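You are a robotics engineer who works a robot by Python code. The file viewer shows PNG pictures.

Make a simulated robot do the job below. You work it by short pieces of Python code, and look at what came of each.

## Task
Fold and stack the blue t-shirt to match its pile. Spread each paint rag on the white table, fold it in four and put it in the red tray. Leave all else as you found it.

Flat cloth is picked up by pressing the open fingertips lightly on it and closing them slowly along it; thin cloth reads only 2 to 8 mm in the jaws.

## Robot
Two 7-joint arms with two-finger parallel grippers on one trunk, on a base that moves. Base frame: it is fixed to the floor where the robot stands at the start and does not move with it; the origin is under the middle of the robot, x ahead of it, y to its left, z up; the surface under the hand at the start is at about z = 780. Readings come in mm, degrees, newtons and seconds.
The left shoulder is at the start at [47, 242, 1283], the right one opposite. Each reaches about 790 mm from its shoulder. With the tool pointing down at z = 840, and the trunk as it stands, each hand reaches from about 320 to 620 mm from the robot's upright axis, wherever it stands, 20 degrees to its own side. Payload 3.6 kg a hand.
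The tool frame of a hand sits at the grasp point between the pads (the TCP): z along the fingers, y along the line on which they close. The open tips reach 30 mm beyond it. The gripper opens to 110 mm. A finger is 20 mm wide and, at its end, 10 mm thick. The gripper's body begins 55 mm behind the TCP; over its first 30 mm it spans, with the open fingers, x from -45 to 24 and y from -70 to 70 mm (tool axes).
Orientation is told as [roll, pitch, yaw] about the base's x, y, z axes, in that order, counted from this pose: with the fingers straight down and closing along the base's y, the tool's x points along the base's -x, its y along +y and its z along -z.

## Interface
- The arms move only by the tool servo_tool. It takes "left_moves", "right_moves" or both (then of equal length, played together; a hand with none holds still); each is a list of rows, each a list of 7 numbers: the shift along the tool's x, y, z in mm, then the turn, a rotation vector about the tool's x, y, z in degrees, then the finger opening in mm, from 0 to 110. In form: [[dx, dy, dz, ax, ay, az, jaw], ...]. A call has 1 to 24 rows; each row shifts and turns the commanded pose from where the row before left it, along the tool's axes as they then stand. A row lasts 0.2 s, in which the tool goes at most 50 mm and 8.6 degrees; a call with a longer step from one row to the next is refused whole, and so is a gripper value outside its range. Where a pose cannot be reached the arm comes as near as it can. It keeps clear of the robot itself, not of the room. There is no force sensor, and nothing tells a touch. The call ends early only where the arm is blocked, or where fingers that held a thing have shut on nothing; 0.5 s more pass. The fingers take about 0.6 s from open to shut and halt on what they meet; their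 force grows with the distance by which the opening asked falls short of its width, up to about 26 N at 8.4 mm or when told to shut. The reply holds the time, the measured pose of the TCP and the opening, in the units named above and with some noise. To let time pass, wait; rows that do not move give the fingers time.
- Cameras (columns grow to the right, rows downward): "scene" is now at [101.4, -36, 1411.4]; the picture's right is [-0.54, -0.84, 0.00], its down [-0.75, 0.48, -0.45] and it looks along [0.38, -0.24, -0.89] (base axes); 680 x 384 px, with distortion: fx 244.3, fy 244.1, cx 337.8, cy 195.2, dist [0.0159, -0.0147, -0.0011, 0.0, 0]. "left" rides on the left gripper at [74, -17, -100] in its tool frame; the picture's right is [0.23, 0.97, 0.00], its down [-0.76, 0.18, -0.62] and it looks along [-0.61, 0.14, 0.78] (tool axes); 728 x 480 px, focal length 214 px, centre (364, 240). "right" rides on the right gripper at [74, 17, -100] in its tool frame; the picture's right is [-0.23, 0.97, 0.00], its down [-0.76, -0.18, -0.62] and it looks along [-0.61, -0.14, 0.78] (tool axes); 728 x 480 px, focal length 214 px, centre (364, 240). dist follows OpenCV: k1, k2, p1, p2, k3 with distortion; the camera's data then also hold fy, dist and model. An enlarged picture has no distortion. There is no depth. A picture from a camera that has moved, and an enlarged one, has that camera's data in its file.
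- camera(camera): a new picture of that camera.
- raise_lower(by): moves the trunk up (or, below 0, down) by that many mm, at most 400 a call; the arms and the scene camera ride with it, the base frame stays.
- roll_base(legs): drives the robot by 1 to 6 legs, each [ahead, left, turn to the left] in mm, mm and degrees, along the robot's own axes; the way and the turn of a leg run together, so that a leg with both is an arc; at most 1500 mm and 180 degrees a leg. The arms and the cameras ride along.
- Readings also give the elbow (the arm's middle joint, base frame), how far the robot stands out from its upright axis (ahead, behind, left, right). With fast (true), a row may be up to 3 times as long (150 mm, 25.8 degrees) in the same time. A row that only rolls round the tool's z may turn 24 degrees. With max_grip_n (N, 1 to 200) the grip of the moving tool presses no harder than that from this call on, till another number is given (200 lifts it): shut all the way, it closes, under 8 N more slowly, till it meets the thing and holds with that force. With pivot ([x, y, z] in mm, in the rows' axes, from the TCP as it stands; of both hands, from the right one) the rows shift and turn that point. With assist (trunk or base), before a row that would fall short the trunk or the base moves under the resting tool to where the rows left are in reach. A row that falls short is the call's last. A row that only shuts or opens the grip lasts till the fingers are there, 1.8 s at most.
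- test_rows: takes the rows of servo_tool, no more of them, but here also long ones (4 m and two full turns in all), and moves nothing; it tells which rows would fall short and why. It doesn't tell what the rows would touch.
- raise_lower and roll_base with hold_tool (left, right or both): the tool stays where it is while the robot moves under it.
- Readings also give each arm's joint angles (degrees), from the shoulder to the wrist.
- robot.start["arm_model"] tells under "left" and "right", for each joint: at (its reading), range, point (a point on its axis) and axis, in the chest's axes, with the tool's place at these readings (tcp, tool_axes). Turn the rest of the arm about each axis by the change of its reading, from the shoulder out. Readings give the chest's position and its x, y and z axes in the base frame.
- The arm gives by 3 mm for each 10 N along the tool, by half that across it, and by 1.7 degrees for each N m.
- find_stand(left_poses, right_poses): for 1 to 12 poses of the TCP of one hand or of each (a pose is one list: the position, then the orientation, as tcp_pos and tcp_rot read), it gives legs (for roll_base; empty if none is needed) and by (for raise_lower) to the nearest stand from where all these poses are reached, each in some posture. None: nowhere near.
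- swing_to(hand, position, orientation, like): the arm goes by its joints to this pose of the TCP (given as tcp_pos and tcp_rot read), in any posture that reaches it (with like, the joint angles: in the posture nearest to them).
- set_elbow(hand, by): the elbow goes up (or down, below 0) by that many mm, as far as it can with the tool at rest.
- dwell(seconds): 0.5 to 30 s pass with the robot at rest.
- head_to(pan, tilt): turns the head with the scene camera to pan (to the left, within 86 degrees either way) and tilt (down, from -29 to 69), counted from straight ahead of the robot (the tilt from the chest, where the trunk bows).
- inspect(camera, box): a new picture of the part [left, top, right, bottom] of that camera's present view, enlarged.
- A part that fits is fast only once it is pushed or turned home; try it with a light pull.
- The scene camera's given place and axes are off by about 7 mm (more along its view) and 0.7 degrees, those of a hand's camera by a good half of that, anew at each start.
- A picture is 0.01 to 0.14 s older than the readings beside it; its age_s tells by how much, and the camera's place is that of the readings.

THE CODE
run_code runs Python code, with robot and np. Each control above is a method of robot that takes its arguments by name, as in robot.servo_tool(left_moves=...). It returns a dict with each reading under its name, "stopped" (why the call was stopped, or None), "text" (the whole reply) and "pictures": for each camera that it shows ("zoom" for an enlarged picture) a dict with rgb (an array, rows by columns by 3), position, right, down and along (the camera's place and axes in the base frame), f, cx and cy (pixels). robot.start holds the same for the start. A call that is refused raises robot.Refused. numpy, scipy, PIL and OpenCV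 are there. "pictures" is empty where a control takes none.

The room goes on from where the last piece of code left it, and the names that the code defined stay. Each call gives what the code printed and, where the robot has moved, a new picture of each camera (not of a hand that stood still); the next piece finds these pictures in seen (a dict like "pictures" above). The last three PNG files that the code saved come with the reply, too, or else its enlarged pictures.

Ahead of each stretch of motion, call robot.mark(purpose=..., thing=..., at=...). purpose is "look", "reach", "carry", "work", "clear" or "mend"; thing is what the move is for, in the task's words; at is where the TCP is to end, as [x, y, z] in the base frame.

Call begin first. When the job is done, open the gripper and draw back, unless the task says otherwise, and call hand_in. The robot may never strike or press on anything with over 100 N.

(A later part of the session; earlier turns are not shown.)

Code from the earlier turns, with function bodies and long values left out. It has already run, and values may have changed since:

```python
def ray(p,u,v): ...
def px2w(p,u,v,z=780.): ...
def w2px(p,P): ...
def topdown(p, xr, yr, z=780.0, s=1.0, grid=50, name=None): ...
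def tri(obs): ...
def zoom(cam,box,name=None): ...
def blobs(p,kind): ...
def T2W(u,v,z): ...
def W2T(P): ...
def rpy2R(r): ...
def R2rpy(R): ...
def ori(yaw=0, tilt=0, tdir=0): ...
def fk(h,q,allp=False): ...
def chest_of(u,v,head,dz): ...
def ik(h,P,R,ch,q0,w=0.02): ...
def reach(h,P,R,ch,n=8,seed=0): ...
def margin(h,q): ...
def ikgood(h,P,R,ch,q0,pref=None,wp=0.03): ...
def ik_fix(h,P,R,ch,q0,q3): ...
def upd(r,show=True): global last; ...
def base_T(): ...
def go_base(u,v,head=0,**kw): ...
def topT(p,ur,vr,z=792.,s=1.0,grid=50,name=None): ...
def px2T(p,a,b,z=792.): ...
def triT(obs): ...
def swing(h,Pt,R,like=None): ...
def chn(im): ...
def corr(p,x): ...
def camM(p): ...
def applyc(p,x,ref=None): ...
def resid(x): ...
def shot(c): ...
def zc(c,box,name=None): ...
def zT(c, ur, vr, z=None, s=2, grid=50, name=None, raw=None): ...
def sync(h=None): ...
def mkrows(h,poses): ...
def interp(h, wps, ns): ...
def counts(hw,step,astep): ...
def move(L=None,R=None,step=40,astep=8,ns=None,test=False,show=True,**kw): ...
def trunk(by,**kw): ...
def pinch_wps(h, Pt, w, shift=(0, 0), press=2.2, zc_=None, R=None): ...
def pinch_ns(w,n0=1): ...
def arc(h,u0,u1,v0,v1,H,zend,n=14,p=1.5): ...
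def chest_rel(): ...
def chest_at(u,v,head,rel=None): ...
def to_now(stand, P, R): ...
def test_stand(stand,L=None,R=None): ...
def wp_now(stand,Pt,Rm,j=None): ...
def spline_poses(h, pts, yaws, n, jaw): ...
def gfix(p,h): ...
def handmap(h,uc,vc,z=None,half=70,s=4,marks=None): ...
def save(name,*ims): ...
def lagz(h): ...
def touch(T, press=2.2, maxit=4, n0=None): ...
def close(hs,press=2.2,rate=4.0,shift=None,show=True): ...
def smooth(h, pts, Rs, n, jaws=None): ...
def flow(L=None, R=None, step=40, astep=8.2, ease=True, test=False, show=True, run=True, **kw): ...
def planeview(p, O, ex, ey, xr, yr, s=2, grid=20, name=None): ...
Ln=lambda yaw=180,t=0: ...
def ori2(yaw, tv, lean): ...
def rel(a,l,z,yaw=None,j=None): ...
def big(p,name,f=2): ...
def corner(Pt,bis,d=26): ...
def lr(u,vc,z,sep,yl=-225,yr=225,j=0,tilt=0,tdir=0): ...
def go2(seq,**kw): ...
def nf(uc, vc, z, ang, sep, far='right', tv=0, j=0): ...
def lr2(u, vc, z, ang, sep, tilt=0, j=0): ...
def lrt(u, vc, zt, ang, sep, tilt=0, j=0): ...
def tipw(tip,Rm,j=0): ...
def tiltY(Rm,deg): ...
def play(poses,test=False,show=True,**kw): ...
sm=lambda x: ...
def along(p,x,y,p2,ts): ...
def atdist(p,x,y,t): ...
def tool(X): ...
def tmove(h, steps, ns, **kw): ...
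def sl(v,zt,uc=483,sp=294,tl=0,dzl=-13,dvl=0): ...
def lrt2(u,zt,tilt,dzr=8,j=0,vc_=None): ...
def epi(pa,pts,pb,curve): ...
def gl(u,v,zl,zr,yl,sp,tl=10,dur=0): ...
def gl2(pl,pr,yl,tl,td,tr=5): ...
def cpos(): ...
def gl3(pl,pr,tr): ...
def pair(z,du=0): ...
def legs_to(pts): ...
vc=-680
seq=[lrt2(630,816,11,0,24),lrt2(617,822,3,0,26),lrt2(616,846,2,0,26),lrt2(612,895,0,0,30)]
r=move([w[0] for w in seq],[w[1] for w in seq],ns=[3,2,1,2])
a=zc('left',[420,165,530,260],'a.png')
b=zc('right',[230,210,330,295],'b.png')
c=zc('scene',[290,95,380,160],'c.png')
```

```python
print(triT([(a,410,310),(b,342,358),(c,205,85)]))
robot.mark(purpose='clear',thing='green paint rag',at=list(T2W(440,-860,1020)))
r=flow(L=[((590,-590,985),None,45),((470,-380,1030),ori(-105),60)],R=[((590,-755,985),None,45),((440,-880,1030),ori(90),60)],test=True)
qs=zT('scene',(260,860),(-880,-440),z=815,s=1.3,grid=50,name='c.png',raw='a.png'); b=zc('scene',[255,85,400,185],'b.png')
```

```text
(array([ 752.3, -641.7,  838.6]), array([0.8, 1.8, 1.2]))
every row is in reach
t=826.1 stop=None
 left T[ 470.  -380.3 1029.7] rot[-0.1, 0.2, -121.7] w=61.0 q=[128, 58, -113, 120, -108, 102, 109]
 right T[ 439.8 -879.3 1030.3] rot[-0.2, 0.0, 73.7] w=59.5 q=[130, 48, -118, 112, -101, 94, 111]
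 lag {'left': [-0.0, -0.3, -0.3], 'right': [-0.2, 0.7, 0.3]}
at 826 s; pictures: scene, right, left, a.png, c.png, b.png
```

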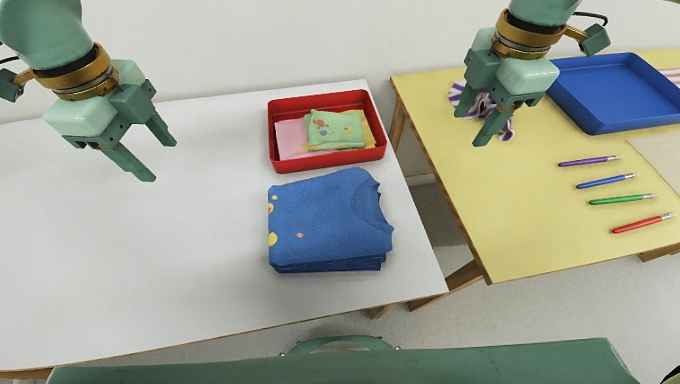

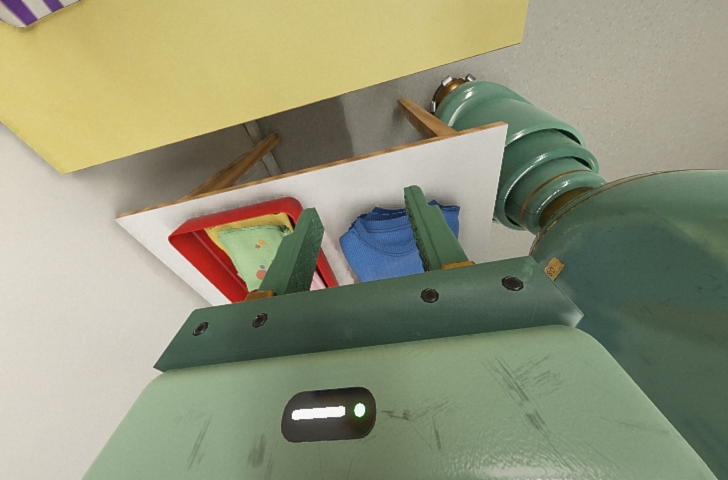

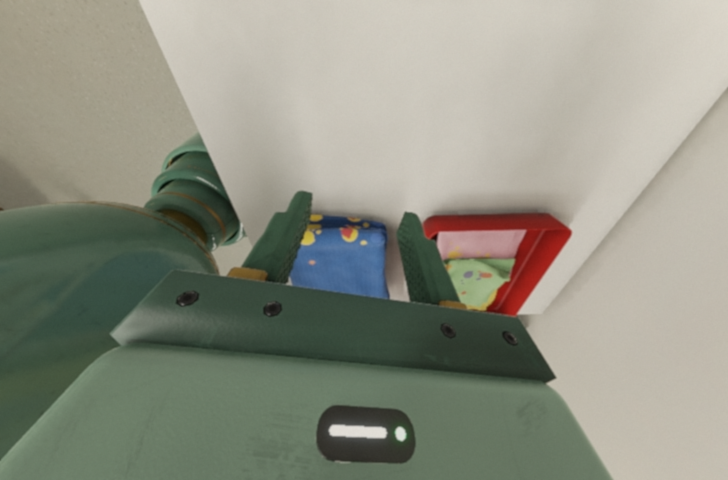

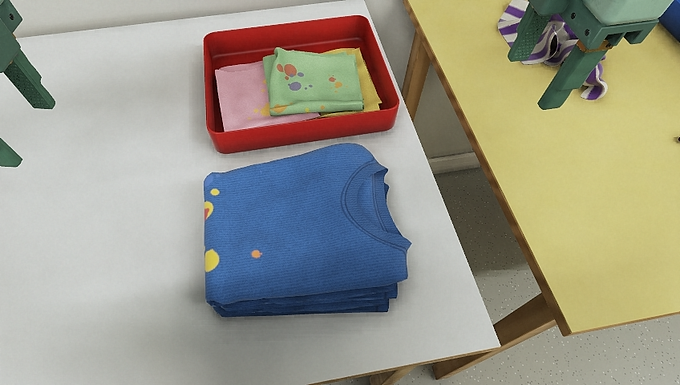

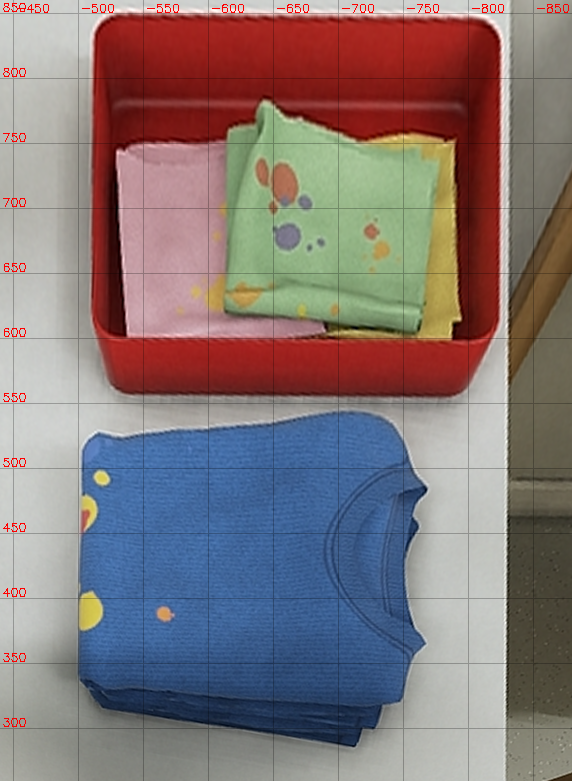

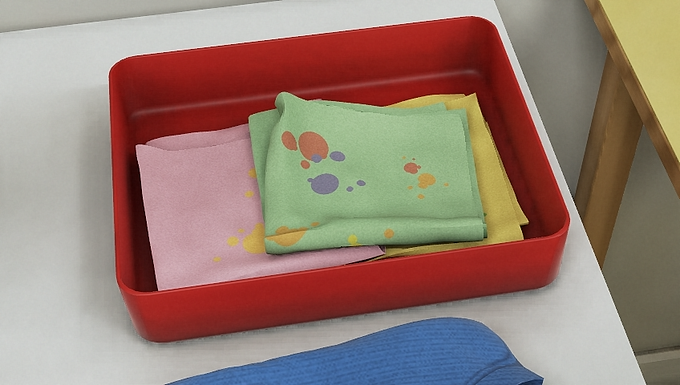

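Request:
hand_in()

```text
Handed in.
```

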